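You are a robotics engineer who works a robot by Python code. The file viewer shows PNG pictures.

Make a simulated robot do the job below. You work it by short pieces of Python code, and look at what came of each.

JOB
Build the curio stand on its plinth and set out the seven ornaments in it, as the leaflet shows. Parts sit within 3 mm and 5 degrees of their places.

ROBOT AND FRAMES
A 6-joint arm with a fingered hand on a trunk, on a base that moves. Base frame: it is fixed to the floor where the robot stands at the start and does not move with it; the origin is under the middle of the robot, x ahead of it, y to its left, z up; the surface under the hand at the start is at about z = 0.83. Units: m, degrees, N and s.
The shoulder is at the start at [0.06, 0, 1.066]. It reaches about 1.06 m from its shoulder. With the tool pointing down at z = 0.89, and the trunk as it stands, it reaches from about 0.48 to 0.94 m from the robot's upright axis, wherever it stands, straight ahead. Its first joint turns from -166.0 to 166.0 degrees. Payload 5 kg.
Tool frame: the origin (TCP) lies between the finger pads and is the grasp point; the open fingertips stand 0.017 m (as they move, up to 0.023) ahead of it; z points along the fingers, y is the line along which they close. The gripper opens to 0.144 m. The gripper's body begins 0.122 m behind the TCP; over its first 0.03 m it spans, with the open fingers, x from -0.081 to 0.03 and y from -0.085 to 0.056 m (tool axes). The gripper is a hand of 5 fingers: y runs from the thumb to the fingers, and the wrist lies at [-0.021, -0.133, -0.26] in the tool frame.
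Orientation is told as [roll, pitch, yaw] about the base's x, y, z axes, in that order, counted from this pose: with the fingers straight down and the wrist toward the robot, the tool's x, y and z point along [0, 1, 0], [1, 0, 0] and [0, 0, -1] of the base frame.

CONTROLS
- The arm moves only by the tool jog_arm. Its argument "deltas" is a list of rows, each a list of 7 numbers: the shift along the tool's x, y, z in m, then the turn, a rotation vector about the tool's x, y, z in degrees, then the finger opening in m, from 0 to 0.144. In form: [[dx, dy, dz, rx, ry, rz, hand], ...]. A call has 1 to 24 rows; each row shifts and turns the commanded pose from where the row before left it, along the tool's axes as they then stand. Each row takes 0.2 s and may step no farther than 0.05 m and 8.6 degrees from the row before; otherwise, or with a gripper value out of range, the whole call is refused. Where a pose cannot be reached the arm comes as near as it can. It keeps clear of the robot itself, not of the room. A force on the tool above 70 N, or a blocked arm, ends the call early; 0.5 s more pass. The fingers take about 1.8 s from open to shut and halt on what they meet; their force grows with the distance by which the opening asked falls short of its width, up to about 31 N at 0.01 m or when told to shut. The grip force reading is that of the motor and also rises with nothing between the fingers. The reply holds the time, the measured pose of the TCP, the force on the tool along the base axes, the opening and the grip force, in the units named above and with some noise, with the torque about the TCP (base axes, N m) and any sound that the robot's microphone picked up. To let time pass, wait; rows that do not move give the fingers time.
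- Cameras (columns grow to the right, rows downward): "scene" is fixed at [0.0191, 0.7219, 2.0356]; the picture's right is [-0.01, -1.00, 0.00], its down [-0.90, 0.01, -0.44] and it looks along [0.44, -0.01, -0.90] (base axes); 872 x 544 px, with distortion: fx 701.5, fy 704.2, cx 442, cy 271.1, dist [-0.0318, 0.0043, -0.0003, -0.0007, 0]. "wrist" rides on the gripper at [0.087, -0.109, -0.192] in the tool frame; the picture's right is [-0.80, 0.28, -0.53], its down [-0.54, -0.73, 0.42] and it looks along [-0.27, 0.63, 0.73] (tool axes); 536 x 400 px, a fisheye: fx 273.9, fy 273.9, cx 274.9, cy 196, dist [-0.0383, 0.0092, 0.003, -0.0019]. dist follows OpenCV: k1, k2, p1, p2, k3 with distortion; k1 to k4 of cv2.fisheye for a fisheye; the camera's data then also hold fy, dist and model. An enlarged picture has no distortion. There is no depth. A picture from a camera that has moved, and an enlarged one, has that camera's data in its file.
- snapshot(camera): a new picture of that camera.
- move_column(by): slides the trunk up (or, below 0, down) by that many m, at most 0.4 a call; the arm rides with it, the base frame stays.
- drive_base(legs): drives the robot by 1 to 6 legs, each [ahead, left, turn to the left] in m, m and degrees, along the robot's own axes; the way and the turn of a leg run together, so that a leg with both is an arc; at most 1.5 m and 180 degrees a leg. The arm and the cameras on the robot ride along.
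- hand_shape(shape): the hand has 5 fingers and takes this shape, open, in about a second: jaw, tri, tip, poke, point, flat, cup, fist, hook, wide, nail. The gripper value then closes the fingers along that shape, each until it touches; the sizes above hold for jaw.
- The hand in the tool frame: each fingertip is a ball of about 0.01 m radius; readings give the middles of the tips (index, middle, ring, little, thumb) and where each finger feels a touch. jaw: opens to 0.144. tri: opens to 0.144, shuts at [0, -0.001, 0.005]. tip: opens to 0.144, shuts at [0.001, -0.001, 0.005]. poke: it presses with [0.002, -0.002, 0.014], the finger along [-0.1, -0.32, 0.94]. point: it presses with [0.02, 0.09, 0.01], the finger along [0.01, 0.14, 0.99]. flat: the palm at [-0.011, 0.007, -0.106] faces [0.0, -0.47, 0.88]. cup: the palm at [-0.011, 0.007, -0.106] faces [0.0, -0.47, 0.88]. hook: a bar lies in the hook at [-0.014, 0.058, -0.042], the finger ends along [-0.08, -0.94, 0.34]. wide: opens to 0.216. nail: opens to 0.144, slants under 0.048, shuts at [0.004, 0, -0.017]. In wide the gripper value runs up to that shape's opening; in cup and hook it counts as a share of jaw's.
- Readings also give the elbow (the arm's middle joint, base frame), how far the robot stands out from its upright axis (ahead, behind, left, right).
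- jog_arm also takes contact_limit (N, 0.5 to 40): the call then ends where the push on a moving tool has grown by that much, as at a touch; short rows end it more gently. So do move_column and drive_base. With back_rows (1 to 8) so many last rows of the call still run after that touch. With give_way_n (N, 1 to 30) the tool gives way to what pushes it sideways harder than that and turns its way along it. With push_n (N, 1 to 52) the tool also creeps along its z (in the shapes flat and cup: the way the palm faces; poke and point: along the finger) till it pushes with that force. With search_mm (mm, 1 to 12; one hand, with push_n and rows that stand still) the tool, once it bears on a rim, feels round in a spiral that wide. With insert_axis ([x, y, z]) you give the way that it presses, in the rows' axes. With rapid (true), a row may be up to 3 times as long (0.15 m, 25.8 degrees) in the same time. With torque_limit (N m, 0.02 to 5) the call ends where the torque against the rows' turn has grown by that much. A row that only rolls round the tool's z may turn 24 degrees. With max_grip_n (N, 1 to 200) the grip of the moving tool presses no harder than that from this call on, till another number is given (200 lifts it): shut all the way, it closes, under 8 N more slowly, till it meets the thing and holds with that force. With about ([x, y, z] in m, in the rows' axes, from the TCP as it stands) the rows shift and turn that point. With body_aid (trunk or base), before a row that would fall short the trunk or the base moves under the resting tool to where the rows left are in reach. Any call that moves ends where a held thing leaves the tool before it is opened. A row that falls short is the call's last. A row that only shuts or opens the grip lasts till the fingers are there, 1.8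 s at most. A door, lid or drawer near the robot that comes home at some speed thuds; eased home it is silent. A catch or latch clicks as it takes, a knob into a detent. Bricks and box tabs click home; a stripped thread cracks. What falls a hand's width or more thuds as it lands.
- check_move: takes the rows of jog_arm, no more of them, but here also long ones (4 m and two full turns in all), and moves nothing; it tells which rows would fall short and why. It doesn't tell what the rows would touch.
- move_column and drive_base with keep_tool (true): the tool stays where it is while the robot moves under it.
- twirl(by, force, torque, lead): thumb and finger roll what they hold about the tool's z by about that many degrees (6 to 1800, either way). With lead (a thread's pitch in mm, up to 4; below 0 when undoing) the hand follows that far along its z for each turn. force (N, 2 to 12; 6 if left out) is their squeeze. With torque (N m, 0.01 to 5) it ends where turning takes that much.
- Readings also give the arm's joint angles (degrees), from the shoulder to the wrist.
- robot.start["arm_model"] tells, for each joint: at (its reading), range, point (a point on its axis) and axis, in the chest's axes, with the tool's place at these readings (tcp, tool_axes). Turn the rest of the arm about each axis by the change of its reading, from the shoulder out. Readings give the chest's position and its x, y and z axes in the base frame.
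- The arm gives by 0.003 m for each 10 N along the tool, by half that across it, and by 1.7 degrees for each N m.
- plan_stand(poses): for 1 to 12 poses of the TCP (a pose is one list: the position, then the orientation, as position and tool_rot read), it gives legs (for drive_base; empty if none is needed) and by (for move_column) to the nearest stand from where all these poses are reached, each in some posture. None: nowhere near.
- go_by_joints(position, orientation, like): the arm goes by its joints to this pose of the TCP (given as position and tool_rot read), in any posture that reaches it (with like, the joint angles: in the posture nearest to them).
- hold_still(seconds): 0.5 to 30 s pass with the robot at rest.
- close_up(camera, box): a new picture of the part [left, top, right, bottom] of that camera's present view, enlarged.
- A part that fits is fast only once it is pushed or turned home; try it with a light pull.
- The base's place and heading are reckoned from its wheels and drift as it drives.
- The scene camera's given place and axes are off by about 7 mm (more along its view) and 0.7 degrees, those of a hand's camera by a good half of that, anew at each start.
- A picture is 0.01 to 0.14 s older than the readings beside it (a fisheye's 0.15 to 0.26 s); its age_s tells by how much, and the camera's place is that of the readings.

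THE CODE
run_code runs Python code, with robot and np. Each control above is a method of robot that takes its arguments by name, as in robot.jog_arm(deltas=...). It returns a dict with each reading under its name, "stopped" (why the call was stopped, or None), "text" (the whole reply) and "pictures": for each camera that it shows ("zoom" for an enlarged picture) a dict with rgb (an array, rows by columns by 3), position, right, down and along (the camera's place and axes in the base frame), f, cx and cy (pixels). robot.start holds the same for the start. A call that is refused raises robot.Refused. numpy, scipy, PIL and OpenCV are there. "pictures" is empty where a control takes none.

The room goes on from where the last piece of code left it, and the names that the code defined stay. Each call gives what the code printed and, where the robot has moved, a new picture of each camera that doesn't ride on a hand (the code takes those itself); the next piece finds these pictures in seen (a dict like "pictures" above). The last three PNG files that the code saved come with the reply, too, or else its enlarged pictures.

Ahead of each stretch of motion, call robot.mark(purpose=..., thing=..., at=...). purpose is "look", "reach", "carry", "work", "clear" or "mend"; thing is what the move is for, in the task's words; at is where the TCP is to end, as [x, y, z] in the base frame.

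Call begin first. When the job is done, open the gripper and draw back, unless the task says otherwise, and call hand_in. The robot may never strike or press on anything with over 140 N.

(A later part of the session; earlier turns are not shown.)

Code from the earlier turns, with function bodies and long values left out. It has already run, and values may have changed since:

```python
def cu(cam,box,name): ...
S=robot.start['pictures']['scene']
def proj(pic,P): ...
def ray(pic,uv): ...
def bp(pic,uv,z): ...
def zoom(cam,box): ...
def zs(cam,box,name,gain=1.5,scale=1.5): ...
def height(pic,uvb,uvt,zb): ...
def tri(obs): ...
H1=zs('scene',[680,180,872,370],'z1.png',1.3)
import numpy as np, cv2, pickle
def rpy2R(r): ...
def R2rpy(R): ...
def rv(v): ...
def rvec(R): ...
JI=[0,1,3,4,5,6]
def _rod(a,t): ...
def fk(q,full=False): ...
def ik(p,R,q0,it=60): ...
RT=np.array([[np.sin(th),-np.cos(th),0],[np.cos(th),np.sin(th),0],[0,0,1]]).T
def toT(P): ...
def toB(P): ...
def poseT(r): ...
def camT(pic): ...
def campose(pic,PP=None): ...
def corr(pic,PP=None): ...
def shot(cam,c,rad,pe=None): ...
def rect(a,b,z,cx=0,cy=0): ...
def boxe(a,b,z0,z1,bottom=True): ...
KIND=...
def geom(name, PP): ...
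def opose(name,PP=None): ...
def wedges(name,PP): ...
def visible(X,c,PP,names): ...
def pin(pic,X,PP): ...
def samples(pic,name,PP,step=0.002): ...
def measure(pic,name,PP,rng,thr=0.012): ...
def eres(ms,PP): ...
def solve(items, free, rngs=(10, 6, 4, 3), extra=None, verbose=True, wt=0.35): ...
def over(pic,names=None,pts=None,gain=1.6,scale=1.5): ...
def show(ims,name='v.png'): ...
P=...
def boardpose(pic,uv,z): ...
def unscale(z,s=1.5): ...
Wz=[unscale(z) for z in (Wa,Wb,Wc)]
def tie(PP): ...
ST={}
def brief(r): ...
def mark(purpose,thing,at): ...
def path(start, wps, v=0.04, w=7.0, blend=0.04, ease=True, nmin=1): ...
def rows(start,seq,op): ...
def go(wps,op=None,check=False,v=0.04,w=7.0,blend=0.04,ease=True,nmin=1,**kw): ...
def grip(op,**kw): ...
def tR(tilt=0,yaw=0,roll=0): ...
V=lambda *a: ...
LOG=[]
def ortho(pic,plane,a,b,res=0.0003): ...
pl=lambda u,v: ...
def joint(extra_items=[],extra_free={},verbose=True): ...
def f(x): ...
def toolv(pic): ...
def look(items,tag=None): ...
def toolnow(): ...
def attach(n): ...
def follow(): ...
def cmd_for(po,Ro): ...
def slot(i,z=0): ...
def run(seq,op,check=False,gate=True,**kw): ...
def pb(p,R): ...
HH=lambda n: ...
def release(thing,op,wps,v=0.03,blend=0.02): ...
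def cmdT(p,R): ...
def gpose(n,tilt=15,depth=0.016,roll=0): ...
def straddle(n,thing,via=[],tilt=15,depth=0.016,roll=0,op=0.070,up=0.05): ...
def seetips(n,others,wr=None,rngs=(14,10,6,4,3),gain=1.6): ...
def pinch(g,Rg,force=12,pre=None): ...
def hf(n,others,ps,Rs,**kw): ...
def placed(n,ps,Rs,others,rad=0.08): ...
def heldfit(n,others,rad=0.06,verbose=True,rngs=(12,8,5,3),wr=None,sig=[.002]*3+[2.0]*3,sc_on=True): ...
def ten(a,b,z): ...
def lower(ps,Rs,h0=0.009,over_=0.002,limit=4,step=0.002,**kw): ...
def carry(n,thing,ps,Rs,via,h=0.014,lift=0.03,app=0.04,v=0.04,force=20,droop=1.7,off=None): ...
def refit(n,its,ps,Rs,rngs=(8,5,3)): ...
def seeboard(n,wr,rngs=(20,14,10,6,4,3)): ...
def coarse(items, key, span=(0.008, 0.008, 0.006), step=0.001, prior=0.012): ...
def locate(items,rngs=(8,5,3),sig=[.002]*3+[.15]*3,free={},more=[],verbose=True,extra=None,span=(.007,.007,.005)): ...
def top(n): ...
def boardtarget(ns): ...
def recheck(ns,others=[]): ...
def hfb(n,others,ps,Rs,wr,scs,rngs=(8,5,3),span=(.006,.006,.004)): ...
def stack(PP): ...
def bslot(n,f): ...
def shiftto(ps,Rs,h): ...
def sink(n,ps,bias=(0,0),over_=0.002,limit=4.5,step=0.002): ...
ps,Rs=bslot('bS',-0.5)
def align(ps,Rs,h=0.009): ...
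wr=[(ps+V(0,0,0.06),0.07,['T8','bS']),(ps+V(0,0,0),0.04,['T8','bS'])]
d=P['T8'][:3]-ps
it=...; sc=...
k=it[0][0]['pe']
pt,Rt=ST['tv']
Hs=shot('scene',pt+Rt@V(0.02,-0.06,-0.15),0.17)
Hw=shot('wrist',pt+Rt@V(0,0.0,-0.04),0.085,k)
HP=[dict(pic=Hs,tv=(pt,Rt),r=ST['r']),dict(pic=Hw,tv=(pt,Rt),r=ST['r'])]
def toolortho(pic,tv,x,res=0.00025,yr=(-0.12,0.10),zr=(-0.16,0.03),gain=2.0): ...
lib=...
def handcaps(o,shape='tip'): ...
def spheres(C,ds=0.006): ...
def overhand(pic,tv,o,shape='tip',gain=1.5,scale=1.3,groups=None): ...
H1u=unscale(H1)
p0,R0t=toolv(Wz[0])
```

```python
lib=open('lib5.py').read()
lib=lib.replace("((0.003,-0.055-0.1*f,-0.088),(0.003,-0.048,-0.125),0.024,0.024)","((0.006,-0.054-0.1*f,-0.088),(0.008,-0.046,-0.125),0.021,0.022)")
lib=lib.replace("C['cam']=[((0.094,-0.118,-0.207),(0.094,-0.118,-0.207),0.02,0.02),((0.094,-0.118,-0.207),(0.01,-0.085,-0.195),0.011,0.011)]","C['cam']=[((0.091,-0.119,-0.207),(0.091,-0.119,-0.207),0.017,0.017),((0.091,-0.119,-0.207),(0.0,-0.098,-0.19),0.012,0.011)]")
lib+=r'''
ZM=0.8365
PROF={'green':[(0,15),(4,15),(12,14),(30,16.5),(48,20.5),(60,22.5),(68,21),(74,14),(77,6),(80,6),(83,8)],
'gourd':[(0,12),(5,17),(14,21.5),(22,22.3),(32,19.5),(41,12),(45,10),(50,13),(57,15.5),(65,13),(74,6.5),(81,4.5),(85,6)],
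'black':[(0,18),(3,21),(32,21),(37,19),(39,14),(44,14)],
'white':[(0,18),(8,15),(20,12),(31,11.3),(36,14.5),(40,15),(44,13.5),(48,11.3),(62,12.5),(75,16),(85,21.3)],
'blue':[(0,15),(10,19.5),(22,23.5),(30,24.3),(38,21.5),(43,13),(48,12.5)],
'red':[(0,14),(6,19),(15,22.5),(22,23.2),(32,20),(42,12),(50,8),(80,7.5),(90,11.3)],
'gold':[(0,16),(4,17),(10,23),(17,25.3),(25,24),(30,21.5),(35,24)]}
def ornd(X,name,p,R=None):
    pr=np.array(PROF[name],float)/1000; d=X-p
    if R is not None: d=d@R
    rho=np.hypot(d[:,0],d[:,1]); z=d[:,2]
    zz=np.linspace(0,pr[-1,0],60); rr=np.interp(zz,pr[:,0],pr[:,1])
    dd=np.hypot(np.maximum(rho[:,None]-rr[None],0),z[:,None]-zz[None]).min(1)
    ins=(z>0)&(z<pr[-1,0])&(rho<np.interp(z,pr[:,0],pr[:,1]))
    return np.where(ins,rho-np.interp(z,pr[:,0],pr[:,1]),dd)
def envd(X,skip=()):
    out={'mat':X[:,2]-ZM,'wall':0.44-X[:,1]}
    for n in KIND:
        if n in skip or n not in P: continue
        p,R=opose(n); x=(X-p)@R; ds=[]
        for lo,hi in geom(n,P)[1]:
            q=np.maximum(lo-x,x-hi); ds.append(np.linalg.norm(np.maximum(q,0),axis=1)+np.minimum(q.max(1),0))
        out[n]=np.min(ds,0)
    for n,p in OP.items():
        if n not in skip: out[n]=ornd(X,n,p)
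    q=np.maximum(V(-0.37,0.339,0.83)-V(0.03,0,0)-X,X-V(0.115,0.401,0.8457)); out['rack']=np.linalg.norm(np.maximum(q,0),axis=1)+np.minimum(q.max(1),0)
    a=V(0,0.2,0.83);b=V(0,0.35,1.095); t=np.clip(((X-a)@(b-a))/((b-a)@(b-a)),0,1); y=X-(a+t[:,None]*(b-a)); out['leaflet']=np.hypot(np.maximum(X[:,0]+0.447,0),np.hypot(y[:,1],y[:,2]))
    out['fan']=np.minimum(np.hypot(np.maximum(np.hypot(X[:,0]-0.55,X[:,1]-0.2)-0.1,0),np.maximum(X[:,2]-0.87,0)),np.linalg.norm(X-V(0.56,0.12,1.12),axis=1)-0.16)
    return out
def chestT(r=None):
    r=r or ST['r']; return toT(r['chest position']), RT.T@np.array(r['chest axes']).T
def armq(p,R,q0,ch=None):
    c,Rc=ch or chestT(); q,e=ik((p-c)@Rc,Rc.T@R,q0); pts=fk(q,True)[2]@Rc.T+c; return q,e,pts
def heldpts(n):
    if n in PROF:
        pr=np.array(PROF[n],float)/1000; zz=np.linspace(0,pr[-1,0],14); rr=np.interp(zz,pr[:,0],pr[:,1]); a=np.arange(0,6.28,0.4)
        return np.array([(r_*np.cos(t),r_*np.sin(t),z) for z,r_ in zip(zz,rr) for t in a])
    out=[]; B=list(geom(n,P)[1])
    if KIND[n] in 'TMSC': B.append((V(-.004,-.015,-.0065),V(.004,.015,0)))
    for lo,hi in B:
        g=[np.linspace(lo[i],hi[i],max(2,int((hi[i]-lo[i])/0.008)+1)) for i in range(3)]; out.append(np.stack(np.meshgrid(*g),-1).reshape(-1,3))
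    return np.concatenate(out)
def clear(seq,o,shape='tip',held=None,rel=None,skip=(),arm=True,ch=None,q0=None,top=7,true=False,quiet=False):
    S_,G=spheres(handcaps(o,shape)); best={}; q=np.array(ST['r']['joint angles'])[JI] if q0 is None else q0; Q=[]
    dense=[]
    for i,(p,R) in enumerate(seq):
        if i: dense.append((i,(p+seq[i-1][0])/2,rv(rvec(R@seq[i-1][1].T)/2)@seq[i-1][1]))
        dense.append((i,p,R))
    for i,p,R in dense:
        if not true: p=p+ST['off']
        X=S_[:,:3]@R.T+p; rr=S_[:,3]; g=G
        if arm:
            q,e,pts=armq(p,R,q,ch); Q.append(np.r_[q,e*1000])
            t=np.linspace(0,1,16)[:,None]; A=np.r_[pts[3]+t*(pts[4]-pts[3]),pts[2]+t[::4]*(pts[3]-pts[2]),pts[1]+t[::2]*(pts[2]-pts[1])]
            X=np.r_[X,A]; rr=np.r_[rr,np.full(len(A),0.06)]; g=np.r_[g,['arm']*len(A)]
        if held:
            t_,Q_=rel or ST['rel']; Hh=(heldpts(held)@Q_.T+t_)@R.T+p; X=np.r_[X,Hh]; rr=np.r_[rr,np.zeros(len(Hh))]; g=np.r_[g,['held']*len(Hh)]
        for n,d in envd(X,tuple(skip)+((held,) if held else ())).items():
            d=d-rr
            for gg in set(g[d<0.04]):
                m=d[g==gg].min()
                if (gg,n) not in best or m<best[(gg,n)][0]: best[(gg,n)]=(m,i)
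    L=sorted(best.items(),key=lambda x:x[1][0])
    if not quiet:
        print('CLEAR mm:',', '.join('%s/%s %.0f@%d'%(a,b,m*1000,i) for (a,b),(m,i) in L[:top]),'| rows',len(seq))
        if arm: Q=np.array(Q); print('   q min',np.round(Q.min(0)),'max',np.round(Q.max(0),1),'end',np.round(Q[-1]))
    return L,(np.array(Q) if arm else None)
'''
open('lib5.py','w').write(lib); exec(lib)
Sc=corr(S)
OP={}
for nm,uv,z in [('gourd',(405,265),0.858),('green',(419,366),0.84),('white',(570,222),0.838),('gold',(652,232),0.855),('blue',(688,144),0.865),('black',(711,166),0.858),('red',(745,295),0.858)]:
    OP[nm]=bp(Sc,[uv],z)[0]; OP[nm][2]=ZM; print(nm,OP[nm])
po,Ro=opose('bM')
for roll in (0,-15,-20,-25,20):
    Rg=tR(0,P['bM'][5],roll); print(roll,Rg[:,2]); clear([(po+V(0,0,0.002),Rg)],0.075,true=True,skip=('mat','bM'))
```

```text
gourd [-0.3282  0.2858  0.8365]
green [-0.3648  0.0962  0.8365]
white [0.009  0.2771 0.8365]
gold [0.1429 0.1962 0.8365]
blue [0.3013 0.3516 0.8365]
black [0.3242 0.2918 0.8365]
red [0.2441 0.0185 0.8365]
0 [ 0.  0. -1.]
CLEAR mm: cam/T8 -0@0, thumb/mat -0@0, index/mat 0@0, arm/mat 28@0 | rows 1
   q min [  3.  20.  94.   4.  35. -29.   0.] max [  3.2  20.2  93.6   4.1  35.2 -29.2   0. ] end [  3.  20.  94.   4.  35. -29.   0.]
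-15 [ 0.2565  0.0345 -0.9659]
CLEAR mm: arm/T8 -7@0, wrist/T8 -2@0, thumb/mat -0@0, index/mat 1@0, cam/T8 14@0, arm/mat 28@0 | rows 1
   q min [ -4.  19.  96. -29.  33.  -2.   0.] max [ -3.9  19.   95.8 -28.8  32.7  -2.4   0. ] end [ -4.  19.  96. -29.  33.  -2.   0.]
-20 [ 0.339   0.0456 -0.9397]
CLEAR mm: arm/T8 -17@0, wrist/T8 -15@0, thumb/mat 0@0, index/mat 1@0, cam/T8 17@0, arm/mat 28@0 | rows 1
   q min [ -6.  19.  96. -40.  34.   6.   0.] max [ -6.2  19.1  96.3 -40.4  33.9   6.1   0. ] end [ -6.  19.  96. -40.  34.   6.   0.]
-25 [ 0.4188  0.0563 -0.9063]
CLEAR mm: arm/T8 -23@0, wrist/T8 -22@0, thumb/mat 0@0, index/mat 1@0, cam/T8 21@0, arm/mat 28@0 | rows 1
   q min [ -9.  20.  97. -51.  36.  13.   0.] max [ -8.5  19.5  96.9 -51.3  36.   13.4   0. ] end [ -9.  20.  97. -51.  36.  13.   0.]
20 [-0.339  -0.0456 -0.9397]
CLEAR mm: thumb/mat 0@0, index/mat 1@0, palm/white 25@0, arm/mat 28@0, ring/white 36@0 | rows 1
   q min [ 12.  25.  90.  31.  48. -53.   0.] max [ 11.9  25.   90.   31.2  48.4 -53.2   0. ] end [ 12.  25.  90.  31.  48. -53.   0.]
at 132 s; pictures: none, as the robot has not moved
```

```python
lib=open('lib5.py').read().replace("out={'mat':X[:,2]-ZM,","out={'mat':np.hypot(np.maximum(X[:,2]-ZM,0),np.maximum(-0.08-X[:,1],0))+np.where(X[:,1]>-0.08,np.minimum(X[:,2]-ZM,0),0),").replace("    for n in KIND:\n        if n in skip","    if 'mat' in skip: del out['mat']\n    for n in KIND:\n        if n in skip")
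open('lib5.py','w').write(lib); exec(lib)
p,R=ST['pose']
r=release('tall upright',0.072,[(p+V(0,0,0.062),R)])
placed('T8',ps,Rs,[])
ST['off']=V(0.006,0,0.001)
po,Ro=opose('bM'); Rg=tR(0,P['bM'][5],18); gB=po+V(0,0,-0.003)-Rg@V(0,-0.0005,0.005)
mark('reach','middle board',gB)
g,Rc_=cmdT(gB+V(0,0,0.009),Rg); p,R=ST['pose']
wp=[(p+V(0.03,0.11,0.0),tR(4,4,8)),(g+V(0,0.005,0.10),Rc_),(g,Rc_)]
clear(path(ST['pose'],wp),0.078)
go(wp,0.078,check=True)
```

```text
t=134.9 stop: None | p [-0.155  -0.0007  1.1032] F [-0.3  0.2  0.3] open 0.072 grip 0.0 tips [-0.0006, 0.0457, 0.0058] [-0.0003, -0.0488, 0.0037] q [-7.3, -17.1, 0.0, 103.4, -21.8, 55.6, -5.5]
PLACED T8 [-0.0006  0.0001 -0.    ] [ 0.0109 -0.0531  0.1808]
CLEAR mm: thumb/mat 9@11, thumb/bM 9@11, index/mat 9@11, index/bM 10@11, thumb/T8 17@1, palm/white 29@11, ring/white 40@11 | rows 12
   q min [ -5. -15.  80. -18.  48. -51.   0.] max [ 11.3  24.1 101.9  28.4  62.9  -8.4   0. ] end [ 11.  24.  90.  28.  48. -51.   0.]
12 every row is in reach
fingertips at the last pose, as now bent (base frame): [[0.607, 0.549, 0.858], [0.577, 0.496, 0.923], [0.583, 0.471, 0.927], [0.59, 0.453, 0.931], [0.523, 0.506, 0.859]]
at 135 s; pictures: scene, 458_zoom.png
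```

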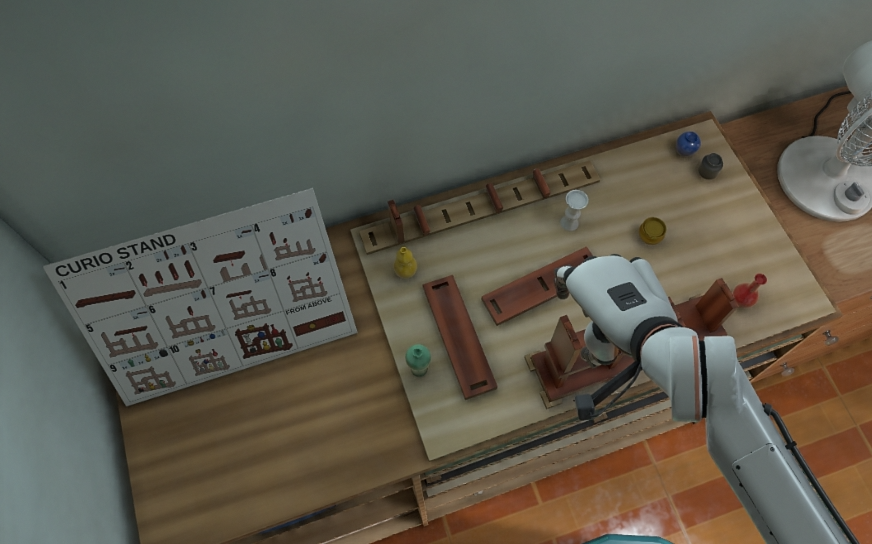

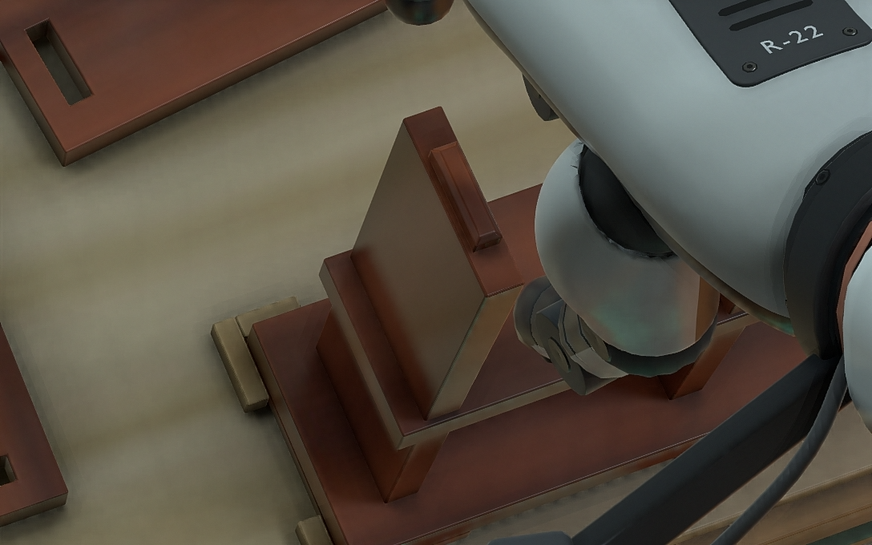

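```python
r=go(wp,0.078)
it=seeboard('bM',[(po+Ro@V(-0.01,0,0),0.055,['bM']),(po+Ro@V(-0.08,0,0),0.05,['bM'])],rngs=(8,5,3))
```

```text
t=138.2 stop: None | p [-0.0968  0.168   0.8635] F [-0.5  0.5 -0.1] open 0.0775 grip 0.1 tips [0.0, 0.0489, 0.0062] [-0.0006, -0.0503, 0.0044] q [11.2, 23.6, 0.0, 89.7, 27.7, 48.3, -50.5]
coarse pe35 [ 0.001 -0.002  0.001]
pe35 [ 0.002   0.0013 -0.0019 -0.003  -0.106  -0.0176] +- [0.0008 0.0007 0.0005 0.1678 0.169  0.1026]
fit: [('bM', 84, 99, 0.37), ('bM', 113, 117, 0.35)]
tool seen [-0.0948  0.1665  0.8609] seen-cmd [ 0.0066 -0.0014  0.0008] [ 0.0176 -0.1394 -0.0571] read-cmd [0.0046 0.0001 0.0034]
tips [[ 0.0001  0.048   0.0047]
 [ 0.0343 -0.0059  0.0704]
 [ 0.0011 -0.0512  0.0062]]
at 138 s; pictures: scene, v1.png
```

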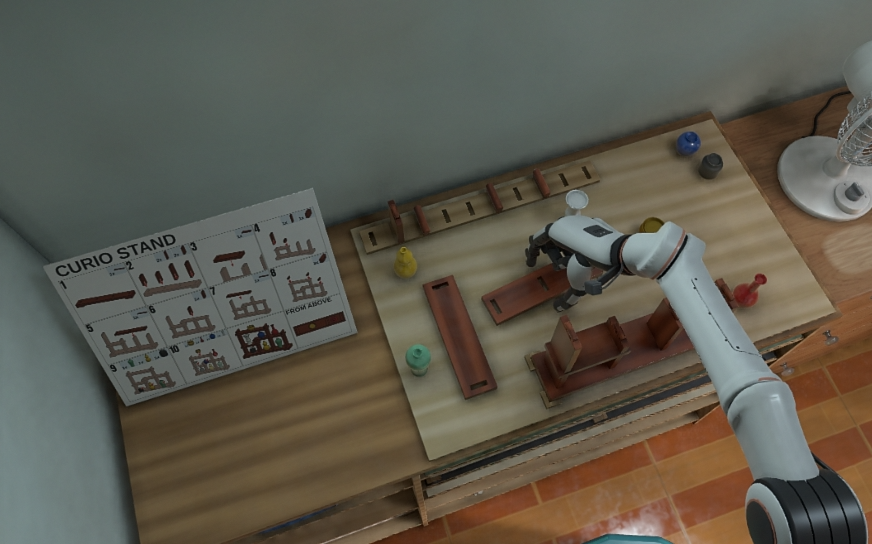

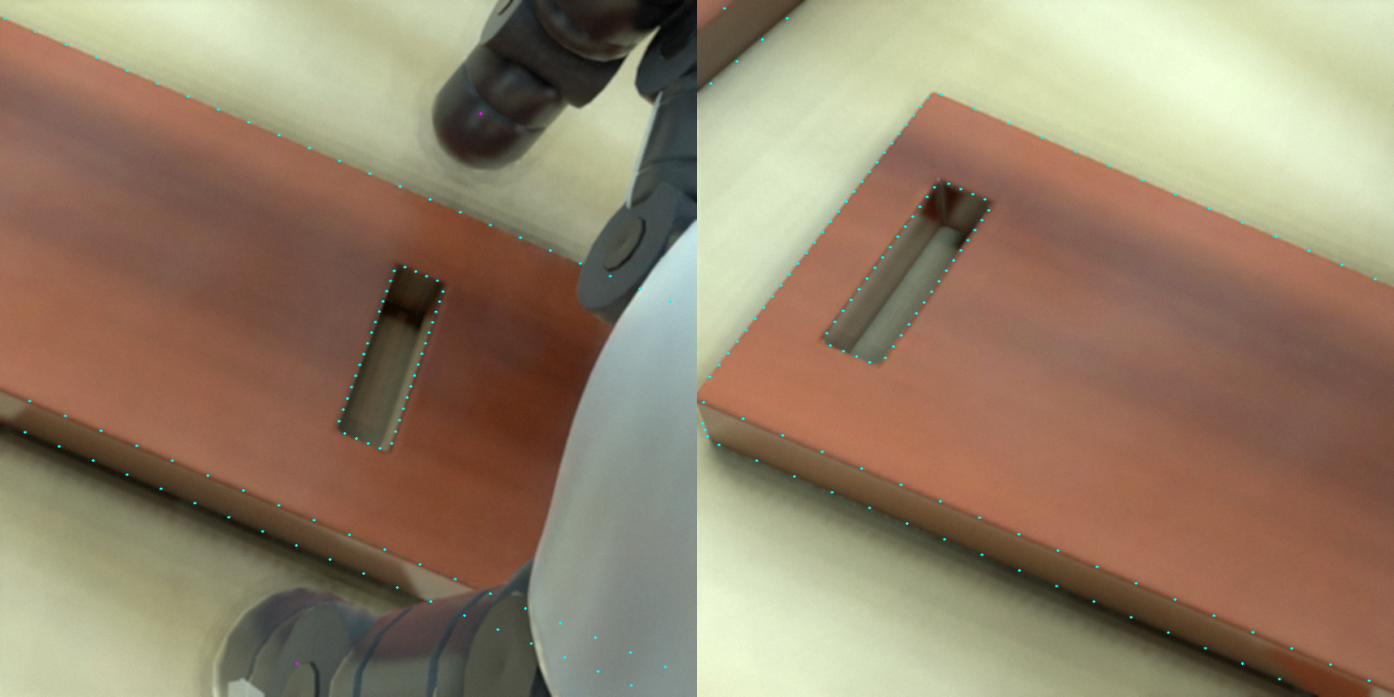

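```python
pt,Rt=ST['tv']; Hs2=shot('scene',pt+Rt@V(0.0,-0.02,-0.08),0.11); HP.append(dict(pic=Hs2,tv=(pt,Rt),r=ST['r']))
show(overhand(Hs2,(pt,Rt),0.0775,gain=1.5,scale=1.8),'v2.png')
p,R=ST['pose']; d=Ro@V(-0.0006,0.0008,0)
seq=[(p+d*f+V(0,0,-z),R) for f,z in ((0.6,0.003),(1,0.0055),(1,0.0075),(1,0.009),(1,0.0105),(1,0.012))]
r=run(seq,0.068,contact_limit=2.5)
r=grip(0.0,max_grip_n=16)
it=seeboard('bM',[(po+Ro@V(-0.01,0,0),0.055,['bM']),(po+Ro@V(-0.08,0,0),0.05,['bM'])],rngs=(8,5,3))
```

```text
t=139.6 stop: stopped in row 4: the force on the tool changed by as much as was asked; the commanded pose now lies on the row's line, as far along as the tool got | p [-0.0986  0.1669  0.8567] F [-0.9  0.2 -0.4] open 0.0671 grip 0.2 tips [-0.0004, 0.0447, 0.0066] [0.0004, -0.0461, 0.0042] q [11.0, 23.9, 0.0, 90.2, 28.4, 47.5, -50.9]
   > touch: [-, -, -, -, [-0.0082, -0.0491, 0.0162]]
   > stopped in row 4: the force on the tool changed by as much as was asked; the commanded pose now lies on the row's line, as far along as the tool got
t=140.7 stop: None | p [-0.0986  0.1669  0.8566] F [-0.6 -1.2  0. ] open 0.0556 grip 16.1 tips [0.0, 0.037, 0.0061] [0.0001, -0.0381, 0.0044] q [11.0, 23.9, 0.0, 90.1, 28.4, 47.5, -50.8]
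   > mean force: [0.2, 0.25, 0.34]
   > touch: [[-0.0003, 0.0302, 0.0061], -, -, -, [-0.0001, -0.0301, 0.0055]]
coarse pe36 [-0.001  0.001  0.   ]
pe36 [ 0.0026  0.0024 -0.0016  0.1524 -0.0256 -0.0209] +- [0.0008 0.0006 0.0005 0.1672 0.1695 0.1101]
fit: [('bM', 73, 98, 0.29), ('bM', 110, 112, 0.22)]
tool seen [-0.0967  0.1673  0.8543] seen-cmd [ 0.006  -0.0005  0.0012] [ 0.0829 -0.1248 -0.0703] read-cmd [ 0.0041 -0.0008  0.0035]
tips [[-0.0017  0.0371 -0.0018]
 [ 0.0334 -0.0048  0.0675]
 [-0.0014 -0.038  -0.0003]]
at 141 s; pictures: scene, v2.png, v1.png
```

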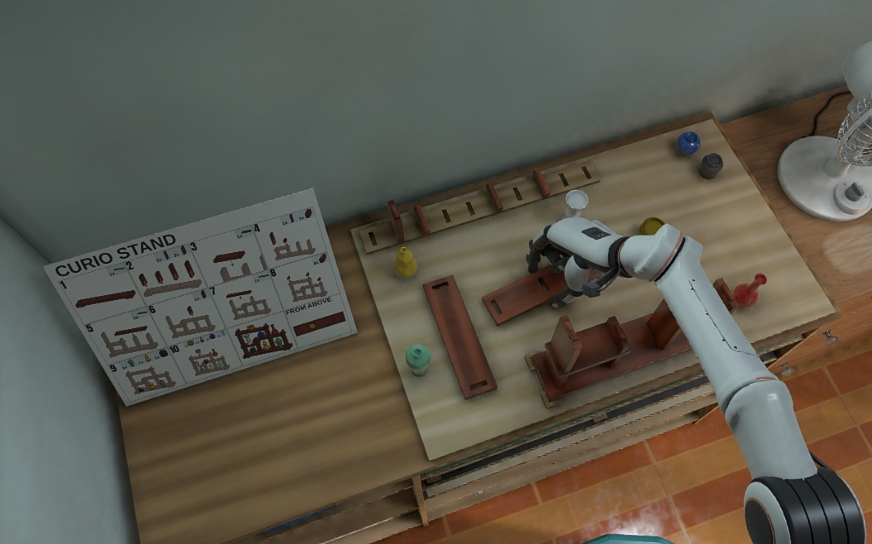

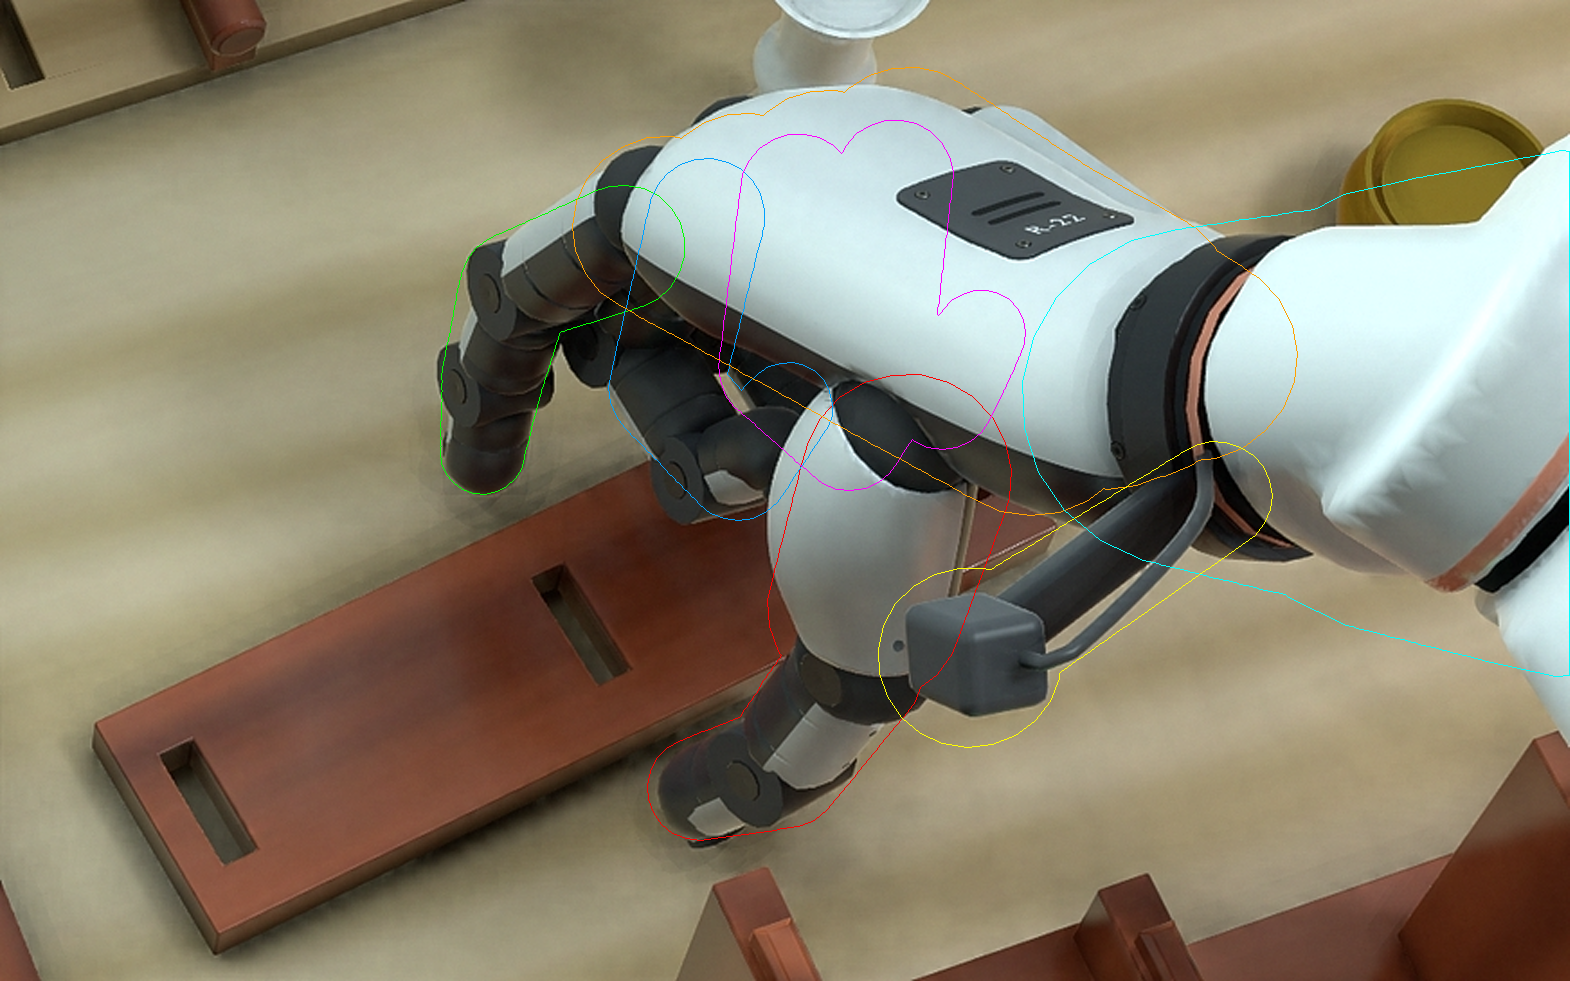

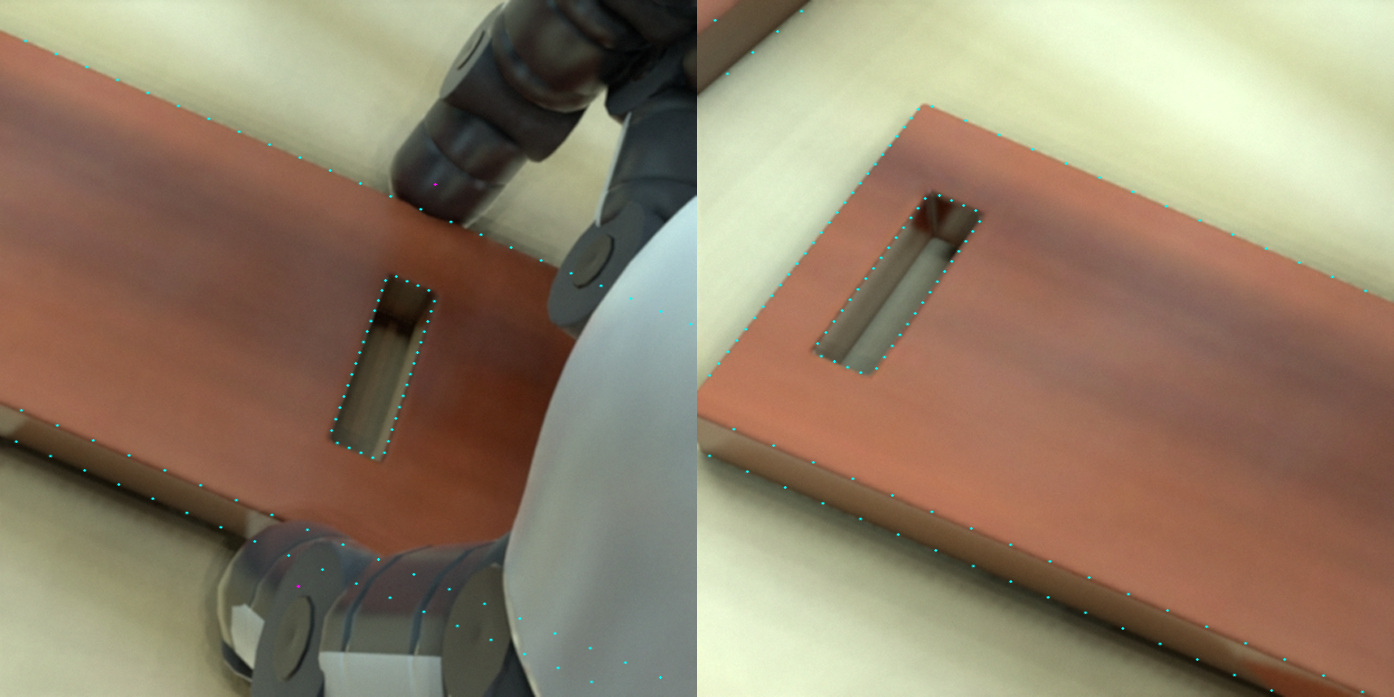

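```python
attach('bM'); print(ST['rel'][0],rvec(opose('bM')[1])); rel0=ST['rel']
mark('carry','middle board',V(0.05,0.001,0.988))
p,R=ST['pose']
r=run(path((p,R),[(p+V(0,0,0.009),R)],v=0.0035,ease=False),0.0)
follow(); po,Ro=opose('bM')
k,it=look([(po+Ro@V(-0.01,0,0),0.055,['bM']),(po+Ro@V(-0.08,0,0),0.05,['bM'])]); sc=[(shot('scene',po+Ro@V(-0.04,0,0),0.07),['bM'])]
solve(it+sc,{'bM':(None,[.002]*3+[3]*3),k:(None,[.0006]*3+[.05]*3)},rngs=(14,10,6,4,3)); attach('bM'); print(ST['rel'][0],ST['rel'][0]-rel0[0],rvec(rel0[1].T@ST['rel'][1]))
show([over(it[0][0],scale=1.2),over(sc[0][0],scale=1.2)])
```

```text
[-0.0011 -0.0001  0.0038] [0.     0.     7.6623]
t=141.8 stop: None | p [-0.0986  0.1677  0.8652] F [ 0.9 -0.4 -2.7] open 0.0548 grip 15.8 tips [0.0011, 0.0368, 0.0049] [0.0001, -0.0381, 0.0044] q [11.1, 23.4, 0.0, 89.7, 27.5, 48.3, -50.3]
   > touch: [[0.0007, 0.0298, 0.0054], -, -, -, [-0.0002, -0.0295, 0.0038]]
bM [-0.0959  0.1652  0.8595 -0.1081 -0.3324  7.713 ] +- [0.0002 0.0003 0.0006 0.3247 0.2604 0.1252]
pe37 [ 0.0021  0.0009  0.0005  0.0256 -0.1027 -0.0569] +- [0.0003 0.0003 0.0005 0.0472 0.0478 0.0475]
fit: [('bM', 71, 98, 0.41), ('bM', 110, 114, 0.28), ('bM', 175, 243, 0.3)]
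[-0.0017 -0.0022  0.0034] [-0.0006 -0.0021 -0.0004] [-0.13   -0.3242  0.0508]
at 142 s; pictures: scene, v.png
```

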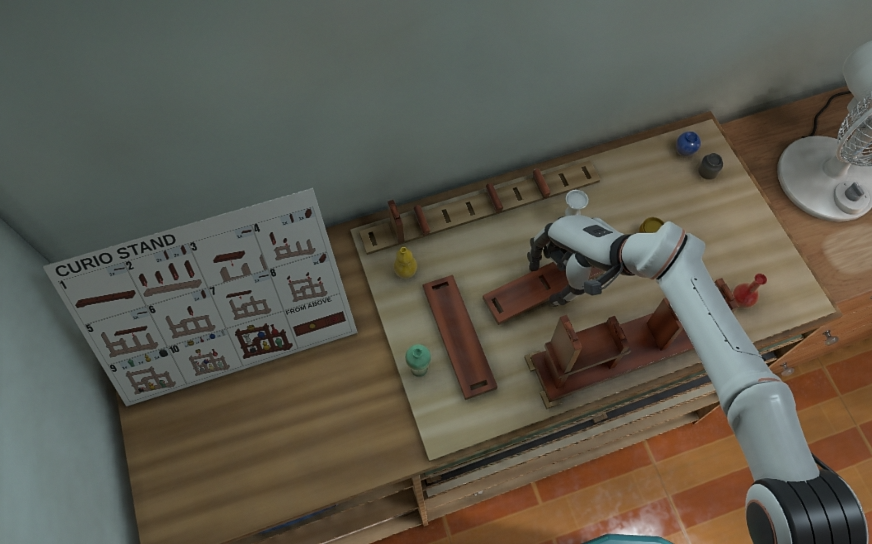

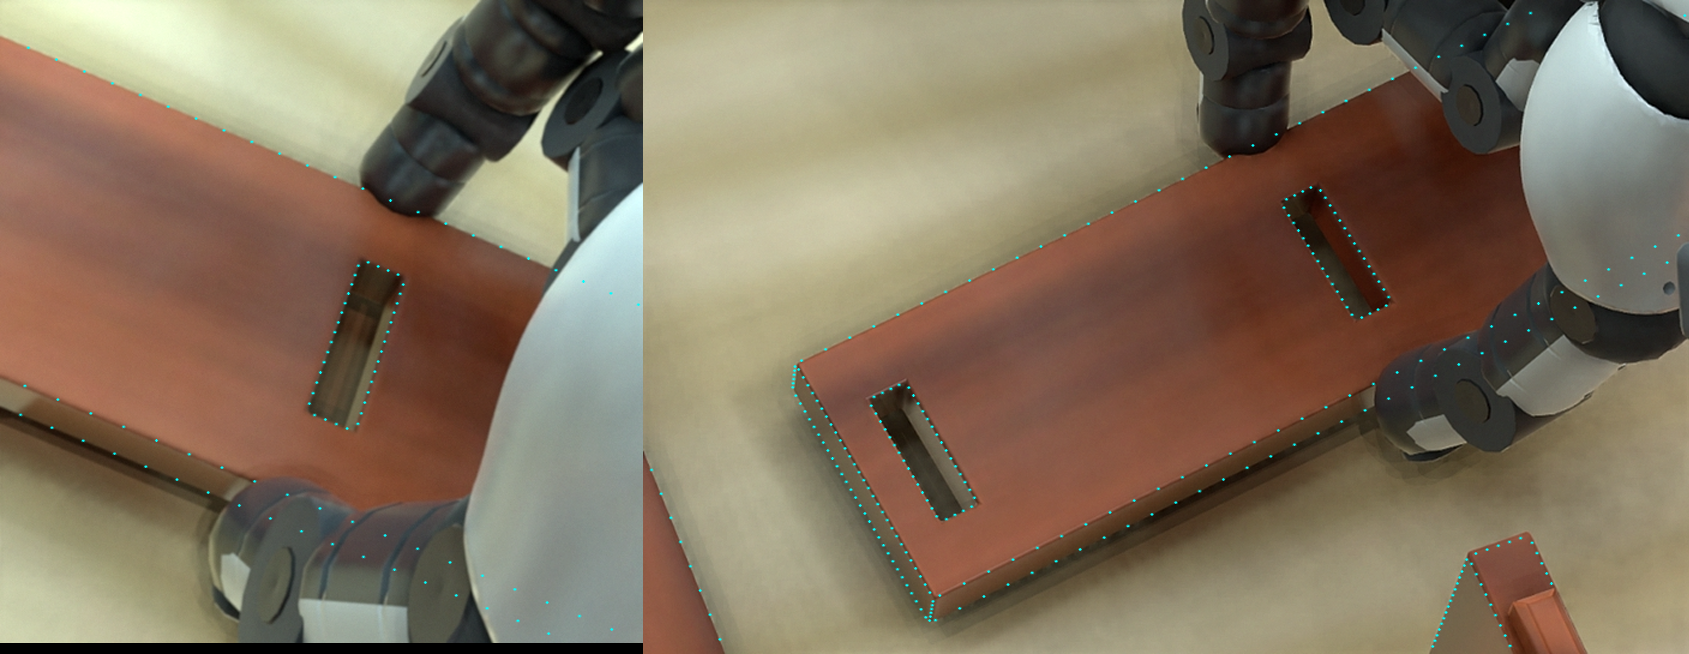

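```python
recheck(['S3','T8'])
ps,Rs=boardtarget(['S3','T0','T4'])
ph,Rh=cmd_for(ps+V(0,0,0.014),Rs); p,R=ST['pose']
wp=[(p+V(0.01,-0.005,0.09),R),(V(0.03,0.12,1.025),Rh),(ph+V(0,0,0.028),Rh),(ph,Rh)]
seq=path(ST['pose'],wp,v=0.03,blend=0.035)
L,_=clear(seq,0.055,held='bM')
assert L[0][1][0]>0.004
r=run(seq,0.0)
wr=[(ps+V(-0.02,0,0),0.055),(ps+V(-0.095,0,-0.01),0.05),(ps+V(-0.19,0,-0.02),0.06)]; scs=[(ps+V(-0.06,0,-0.02),0.07),(ps+V(0.07,0,-0.04),0.07)]
it,sc=hfb('bM',['S3','bS','T0','T8','T4'],ps,Rs,wr,scs)
show([over(it[1][0],gain=1.5,scale=1.3),over(sc[1][0],gain=1.5,scale=1.15)],'v2.png')
```

```text
S3 [-0.0499  0.0006  0.9448  0.0172 -0.0651  0.5912] [-0.0002 -0.0001 -0.     -0.0619  0.4297 -0.0079]
T8 [-0.1507  0.0005  0.9448 -0.0126 -0.071   0.5725] [ 0.      0.      0.     -0.0237 -0.0179  0.0141]
tops [[-0.0499  0.0006  0.9713]
 [ 0.051   0.0015  0.9713]
 [ 0.1508  0.0021  0.9711]] spacing [0.1009 0.0999] yaw 0.42511754459768303 [np.float64(0.59), np.float64(0.48), np.float64(0.24)]
CLEAR mm: held/T4 7@14, held/T0 7@14, held/S3 8@14, thumb/T0 17@14, held/mat 18@0, index/T0 19@14, thumb/mat 20@0 | rows 15
   q min [ 11.   0.  79.  15.  49. -60.   0.] max [ 32.6  23.1  99.9  27.1  73.9 -46.3   0. ] end [ 33.   0. 100.  19.  71. -60.   0.]
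t=145.3 stop: None | p [0.0491 0.0054 1.0047] F [-0.6 -0.1 -1.6] open 0.0547 grip 16.0 tips [0.0011, 0.0368, 0.0049] [0.0001, -0.0381, 0.0044] q [32.4, 0.2, 0.0, 99.8, 19.1, 70.7, -60.0]
   > touch: [[0.0003, 0.0302, 0.0048], -, -, -, [0.0004, -0.0297, 0.0042]]
coarse pe38 [0.001 0.    0.   ]
coarse bM [0.    0.001 0.   ]
pe38 [ 0.0033  0.0018 -0.0013  0.0068  0.0003  0.111 ] +- [0.0004 0.0004 0.0003 0.0826 0.0785 0.0488]
bM [0.0519 0.0024 0.9984 0.51   0.6935 0.5127] +- [0.0001 0.0001 0.0003 0.2682 0.1475 0.068 ]
fit: (17, 0.504393923518583)
tool seen [0.0513 0.0035 1.0021] seen-cmd [ 0.0072 -0.0005  0.0005] [ 0.2679  0.0437 -0.0745] read-cmd [0.005  0.0014 0.0031]
OFFSET [0.0013 0.001  0.0133] [0.5125 0.6916 0.0876] rel [-0.0018 -0.0012  0.0033]
at 145 s; pictures: scene, v1.png, v2.png
```

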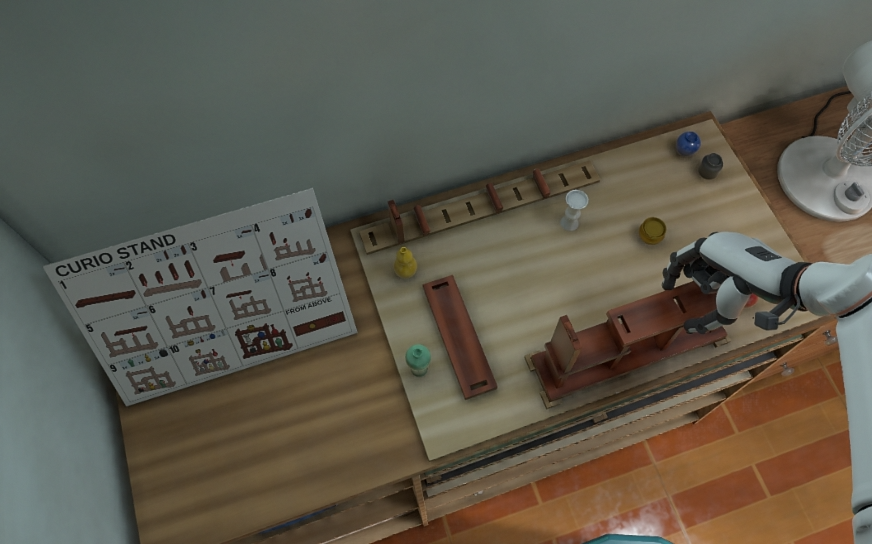

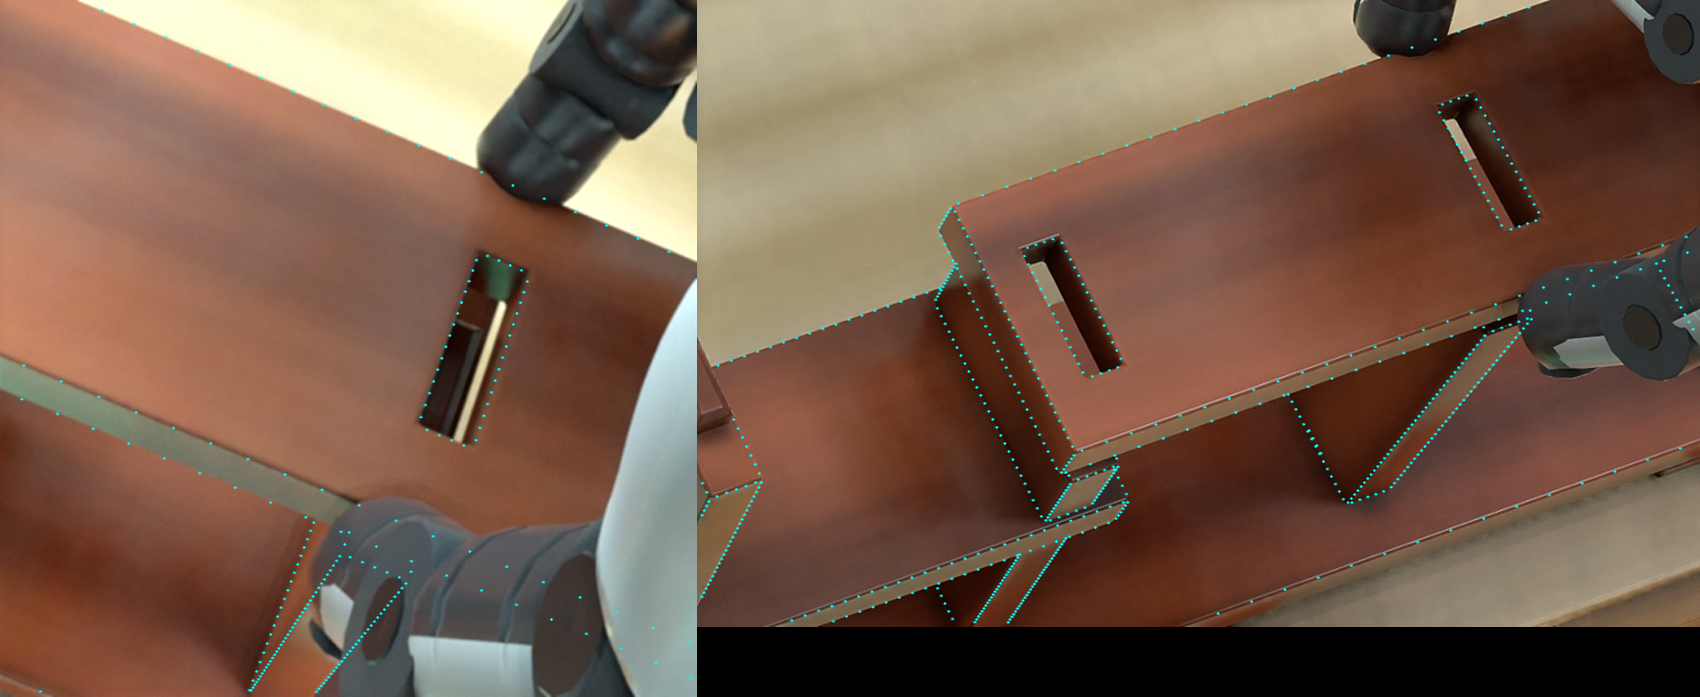

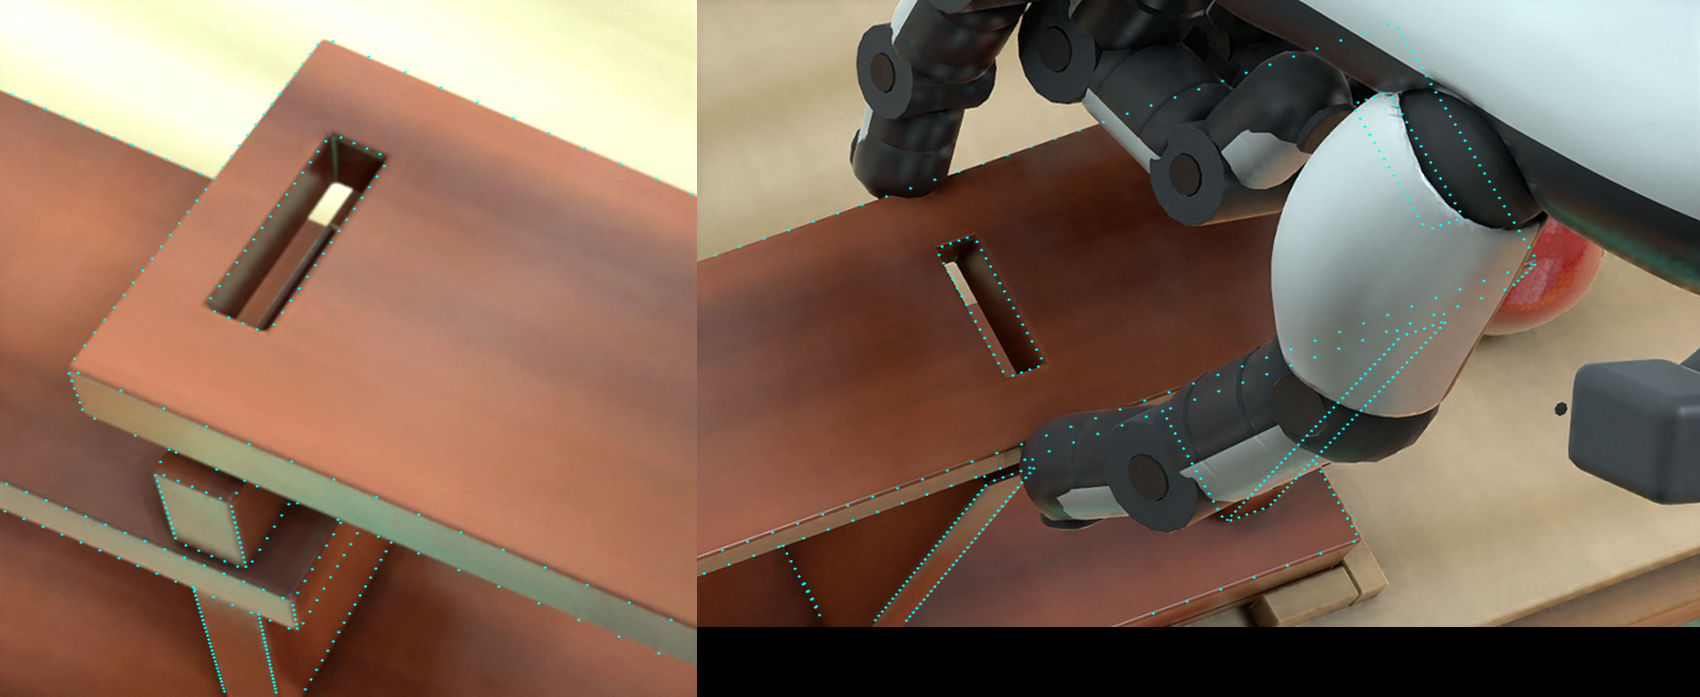

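```python
pt,Rt=ST['tv']; Hs3=shot('scene',pt+Rt@V(0.0,-0.01,-0.06),0.085); HP.append(dict(pic=Hs3,tv=(pt,Rt),r=ST['r']))
r=align(ps,Rs,0.0095)
it,sc=hfb('bM',['S3','bS','T0','T8','T4'],ps,Rs,wr,scs)
d=P['bM'][:3]-ps; e=rvec(Rs.T@opose('bM')[1])
if np.abs(d[:2]).max()<0.0012 and abs(e[2])<0.25 and abs(e[1])<0.8:
    r=sink('bM',ps,limit=5)
    it,sc=hfb('bM',['S3','bS','T0','T8','T4'],ps,Rs,wr,scs)
show([over(it[1][0],gain=1.5,scale=1.3),over(sc[1][0],gain=1.5,scale=1.15)],'v2.png')
```

```text
t=146.2 stop: None | p [0.0473 0.0039 1.0006] F [-0.1  0.  -1.9] open 0.0547 grip 15.4 tips [0.0011, 0.0368, 0.0049] [0.0001, -0.0381, 0.0044] q [31.9, 0.0, 0.0, 100.2, 18.3, 69.9, -59.4]
   > touch: [[-0.0003, 0.0303, 0.0054], -, -, -, [0.0001, -0.0298, 0.0043]]
coarse pe39 [ 0.002 -0.001  0.002]
coarse bM [-0.001  0.001 -0.003]
pe39 [ 0.0045  0.0007 -0.0006 -0.1117  0.1123  0.0982] +- [0.0005 0.0004 0.0003 0.0818 0.0856 0.0476]
bM [ 0.0515  0.0016  0.9942  0.3245 -0.089   0.5332] +- [0.0001 0.0001 0.0003 0.2837 0.1557 0.071 ]
fit: (17, 0.526838952794598)
tool seen [0.051  0.0027 0.9982] seen-cmd [ 0.0083 -0.0004  0.0004] [0.3299 0.0779 0.077 ] read-cmd [0.0046 0.0008 0.0029]
OFFSET [0.0008 0.0002 0.0091] [ 0.3242 -0.0902  0.1081] rel [-0.0017 -0.0011  0.0037]
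t=147.7 stop: None | p [0.048  0.0031 0.9919] F [0.2 0.8 0.7] open 0.0547 grip 15.9 tips [0.0011, 0.0368, 0.0049] [0.0001, -0.0381, 0.0044] q [32.0, 0.1, 0.0, 101.4, 19.3, 68.7, -60.1]
   > touch: [[0.0002, 0.0298, 0.0056], -, -, -, [0.0, -0.0302, 0.0035]]
coarse pe40 [0.    0.    0.003]
coarse bM [ 0.    -0.001  0.002]
pe40 [ 0.0033 -0.0013  0.0006  0.1973  0.1222  0.1158] +- [0.0005 0.0004 0.0003 0.0853 0.0865 0.0503]
bM [ 0.0505  0.0005  0.9873 -0.2901  0.6921  0.4298] +- [0.0001 0.0001 0.0003 0.3289 0.1569 0.0706]
fit: (17, 0.5704001836023825)
tool seen [0.0504 0.0017 0.9901] seen-cmd [ 0.0085 -0.0012  0.0035] [0.625  0.1882 0.0211] read-cmd [0.0061 0.0001 0.0053]
OFFSET [-0.0002 -0.0009  0.0023] [-0.2876  0.6932  0.0047] rel [-0.0009 -0.0012  0.0026]
at 148 s; pictures: scene, v1.png, v2.png
```

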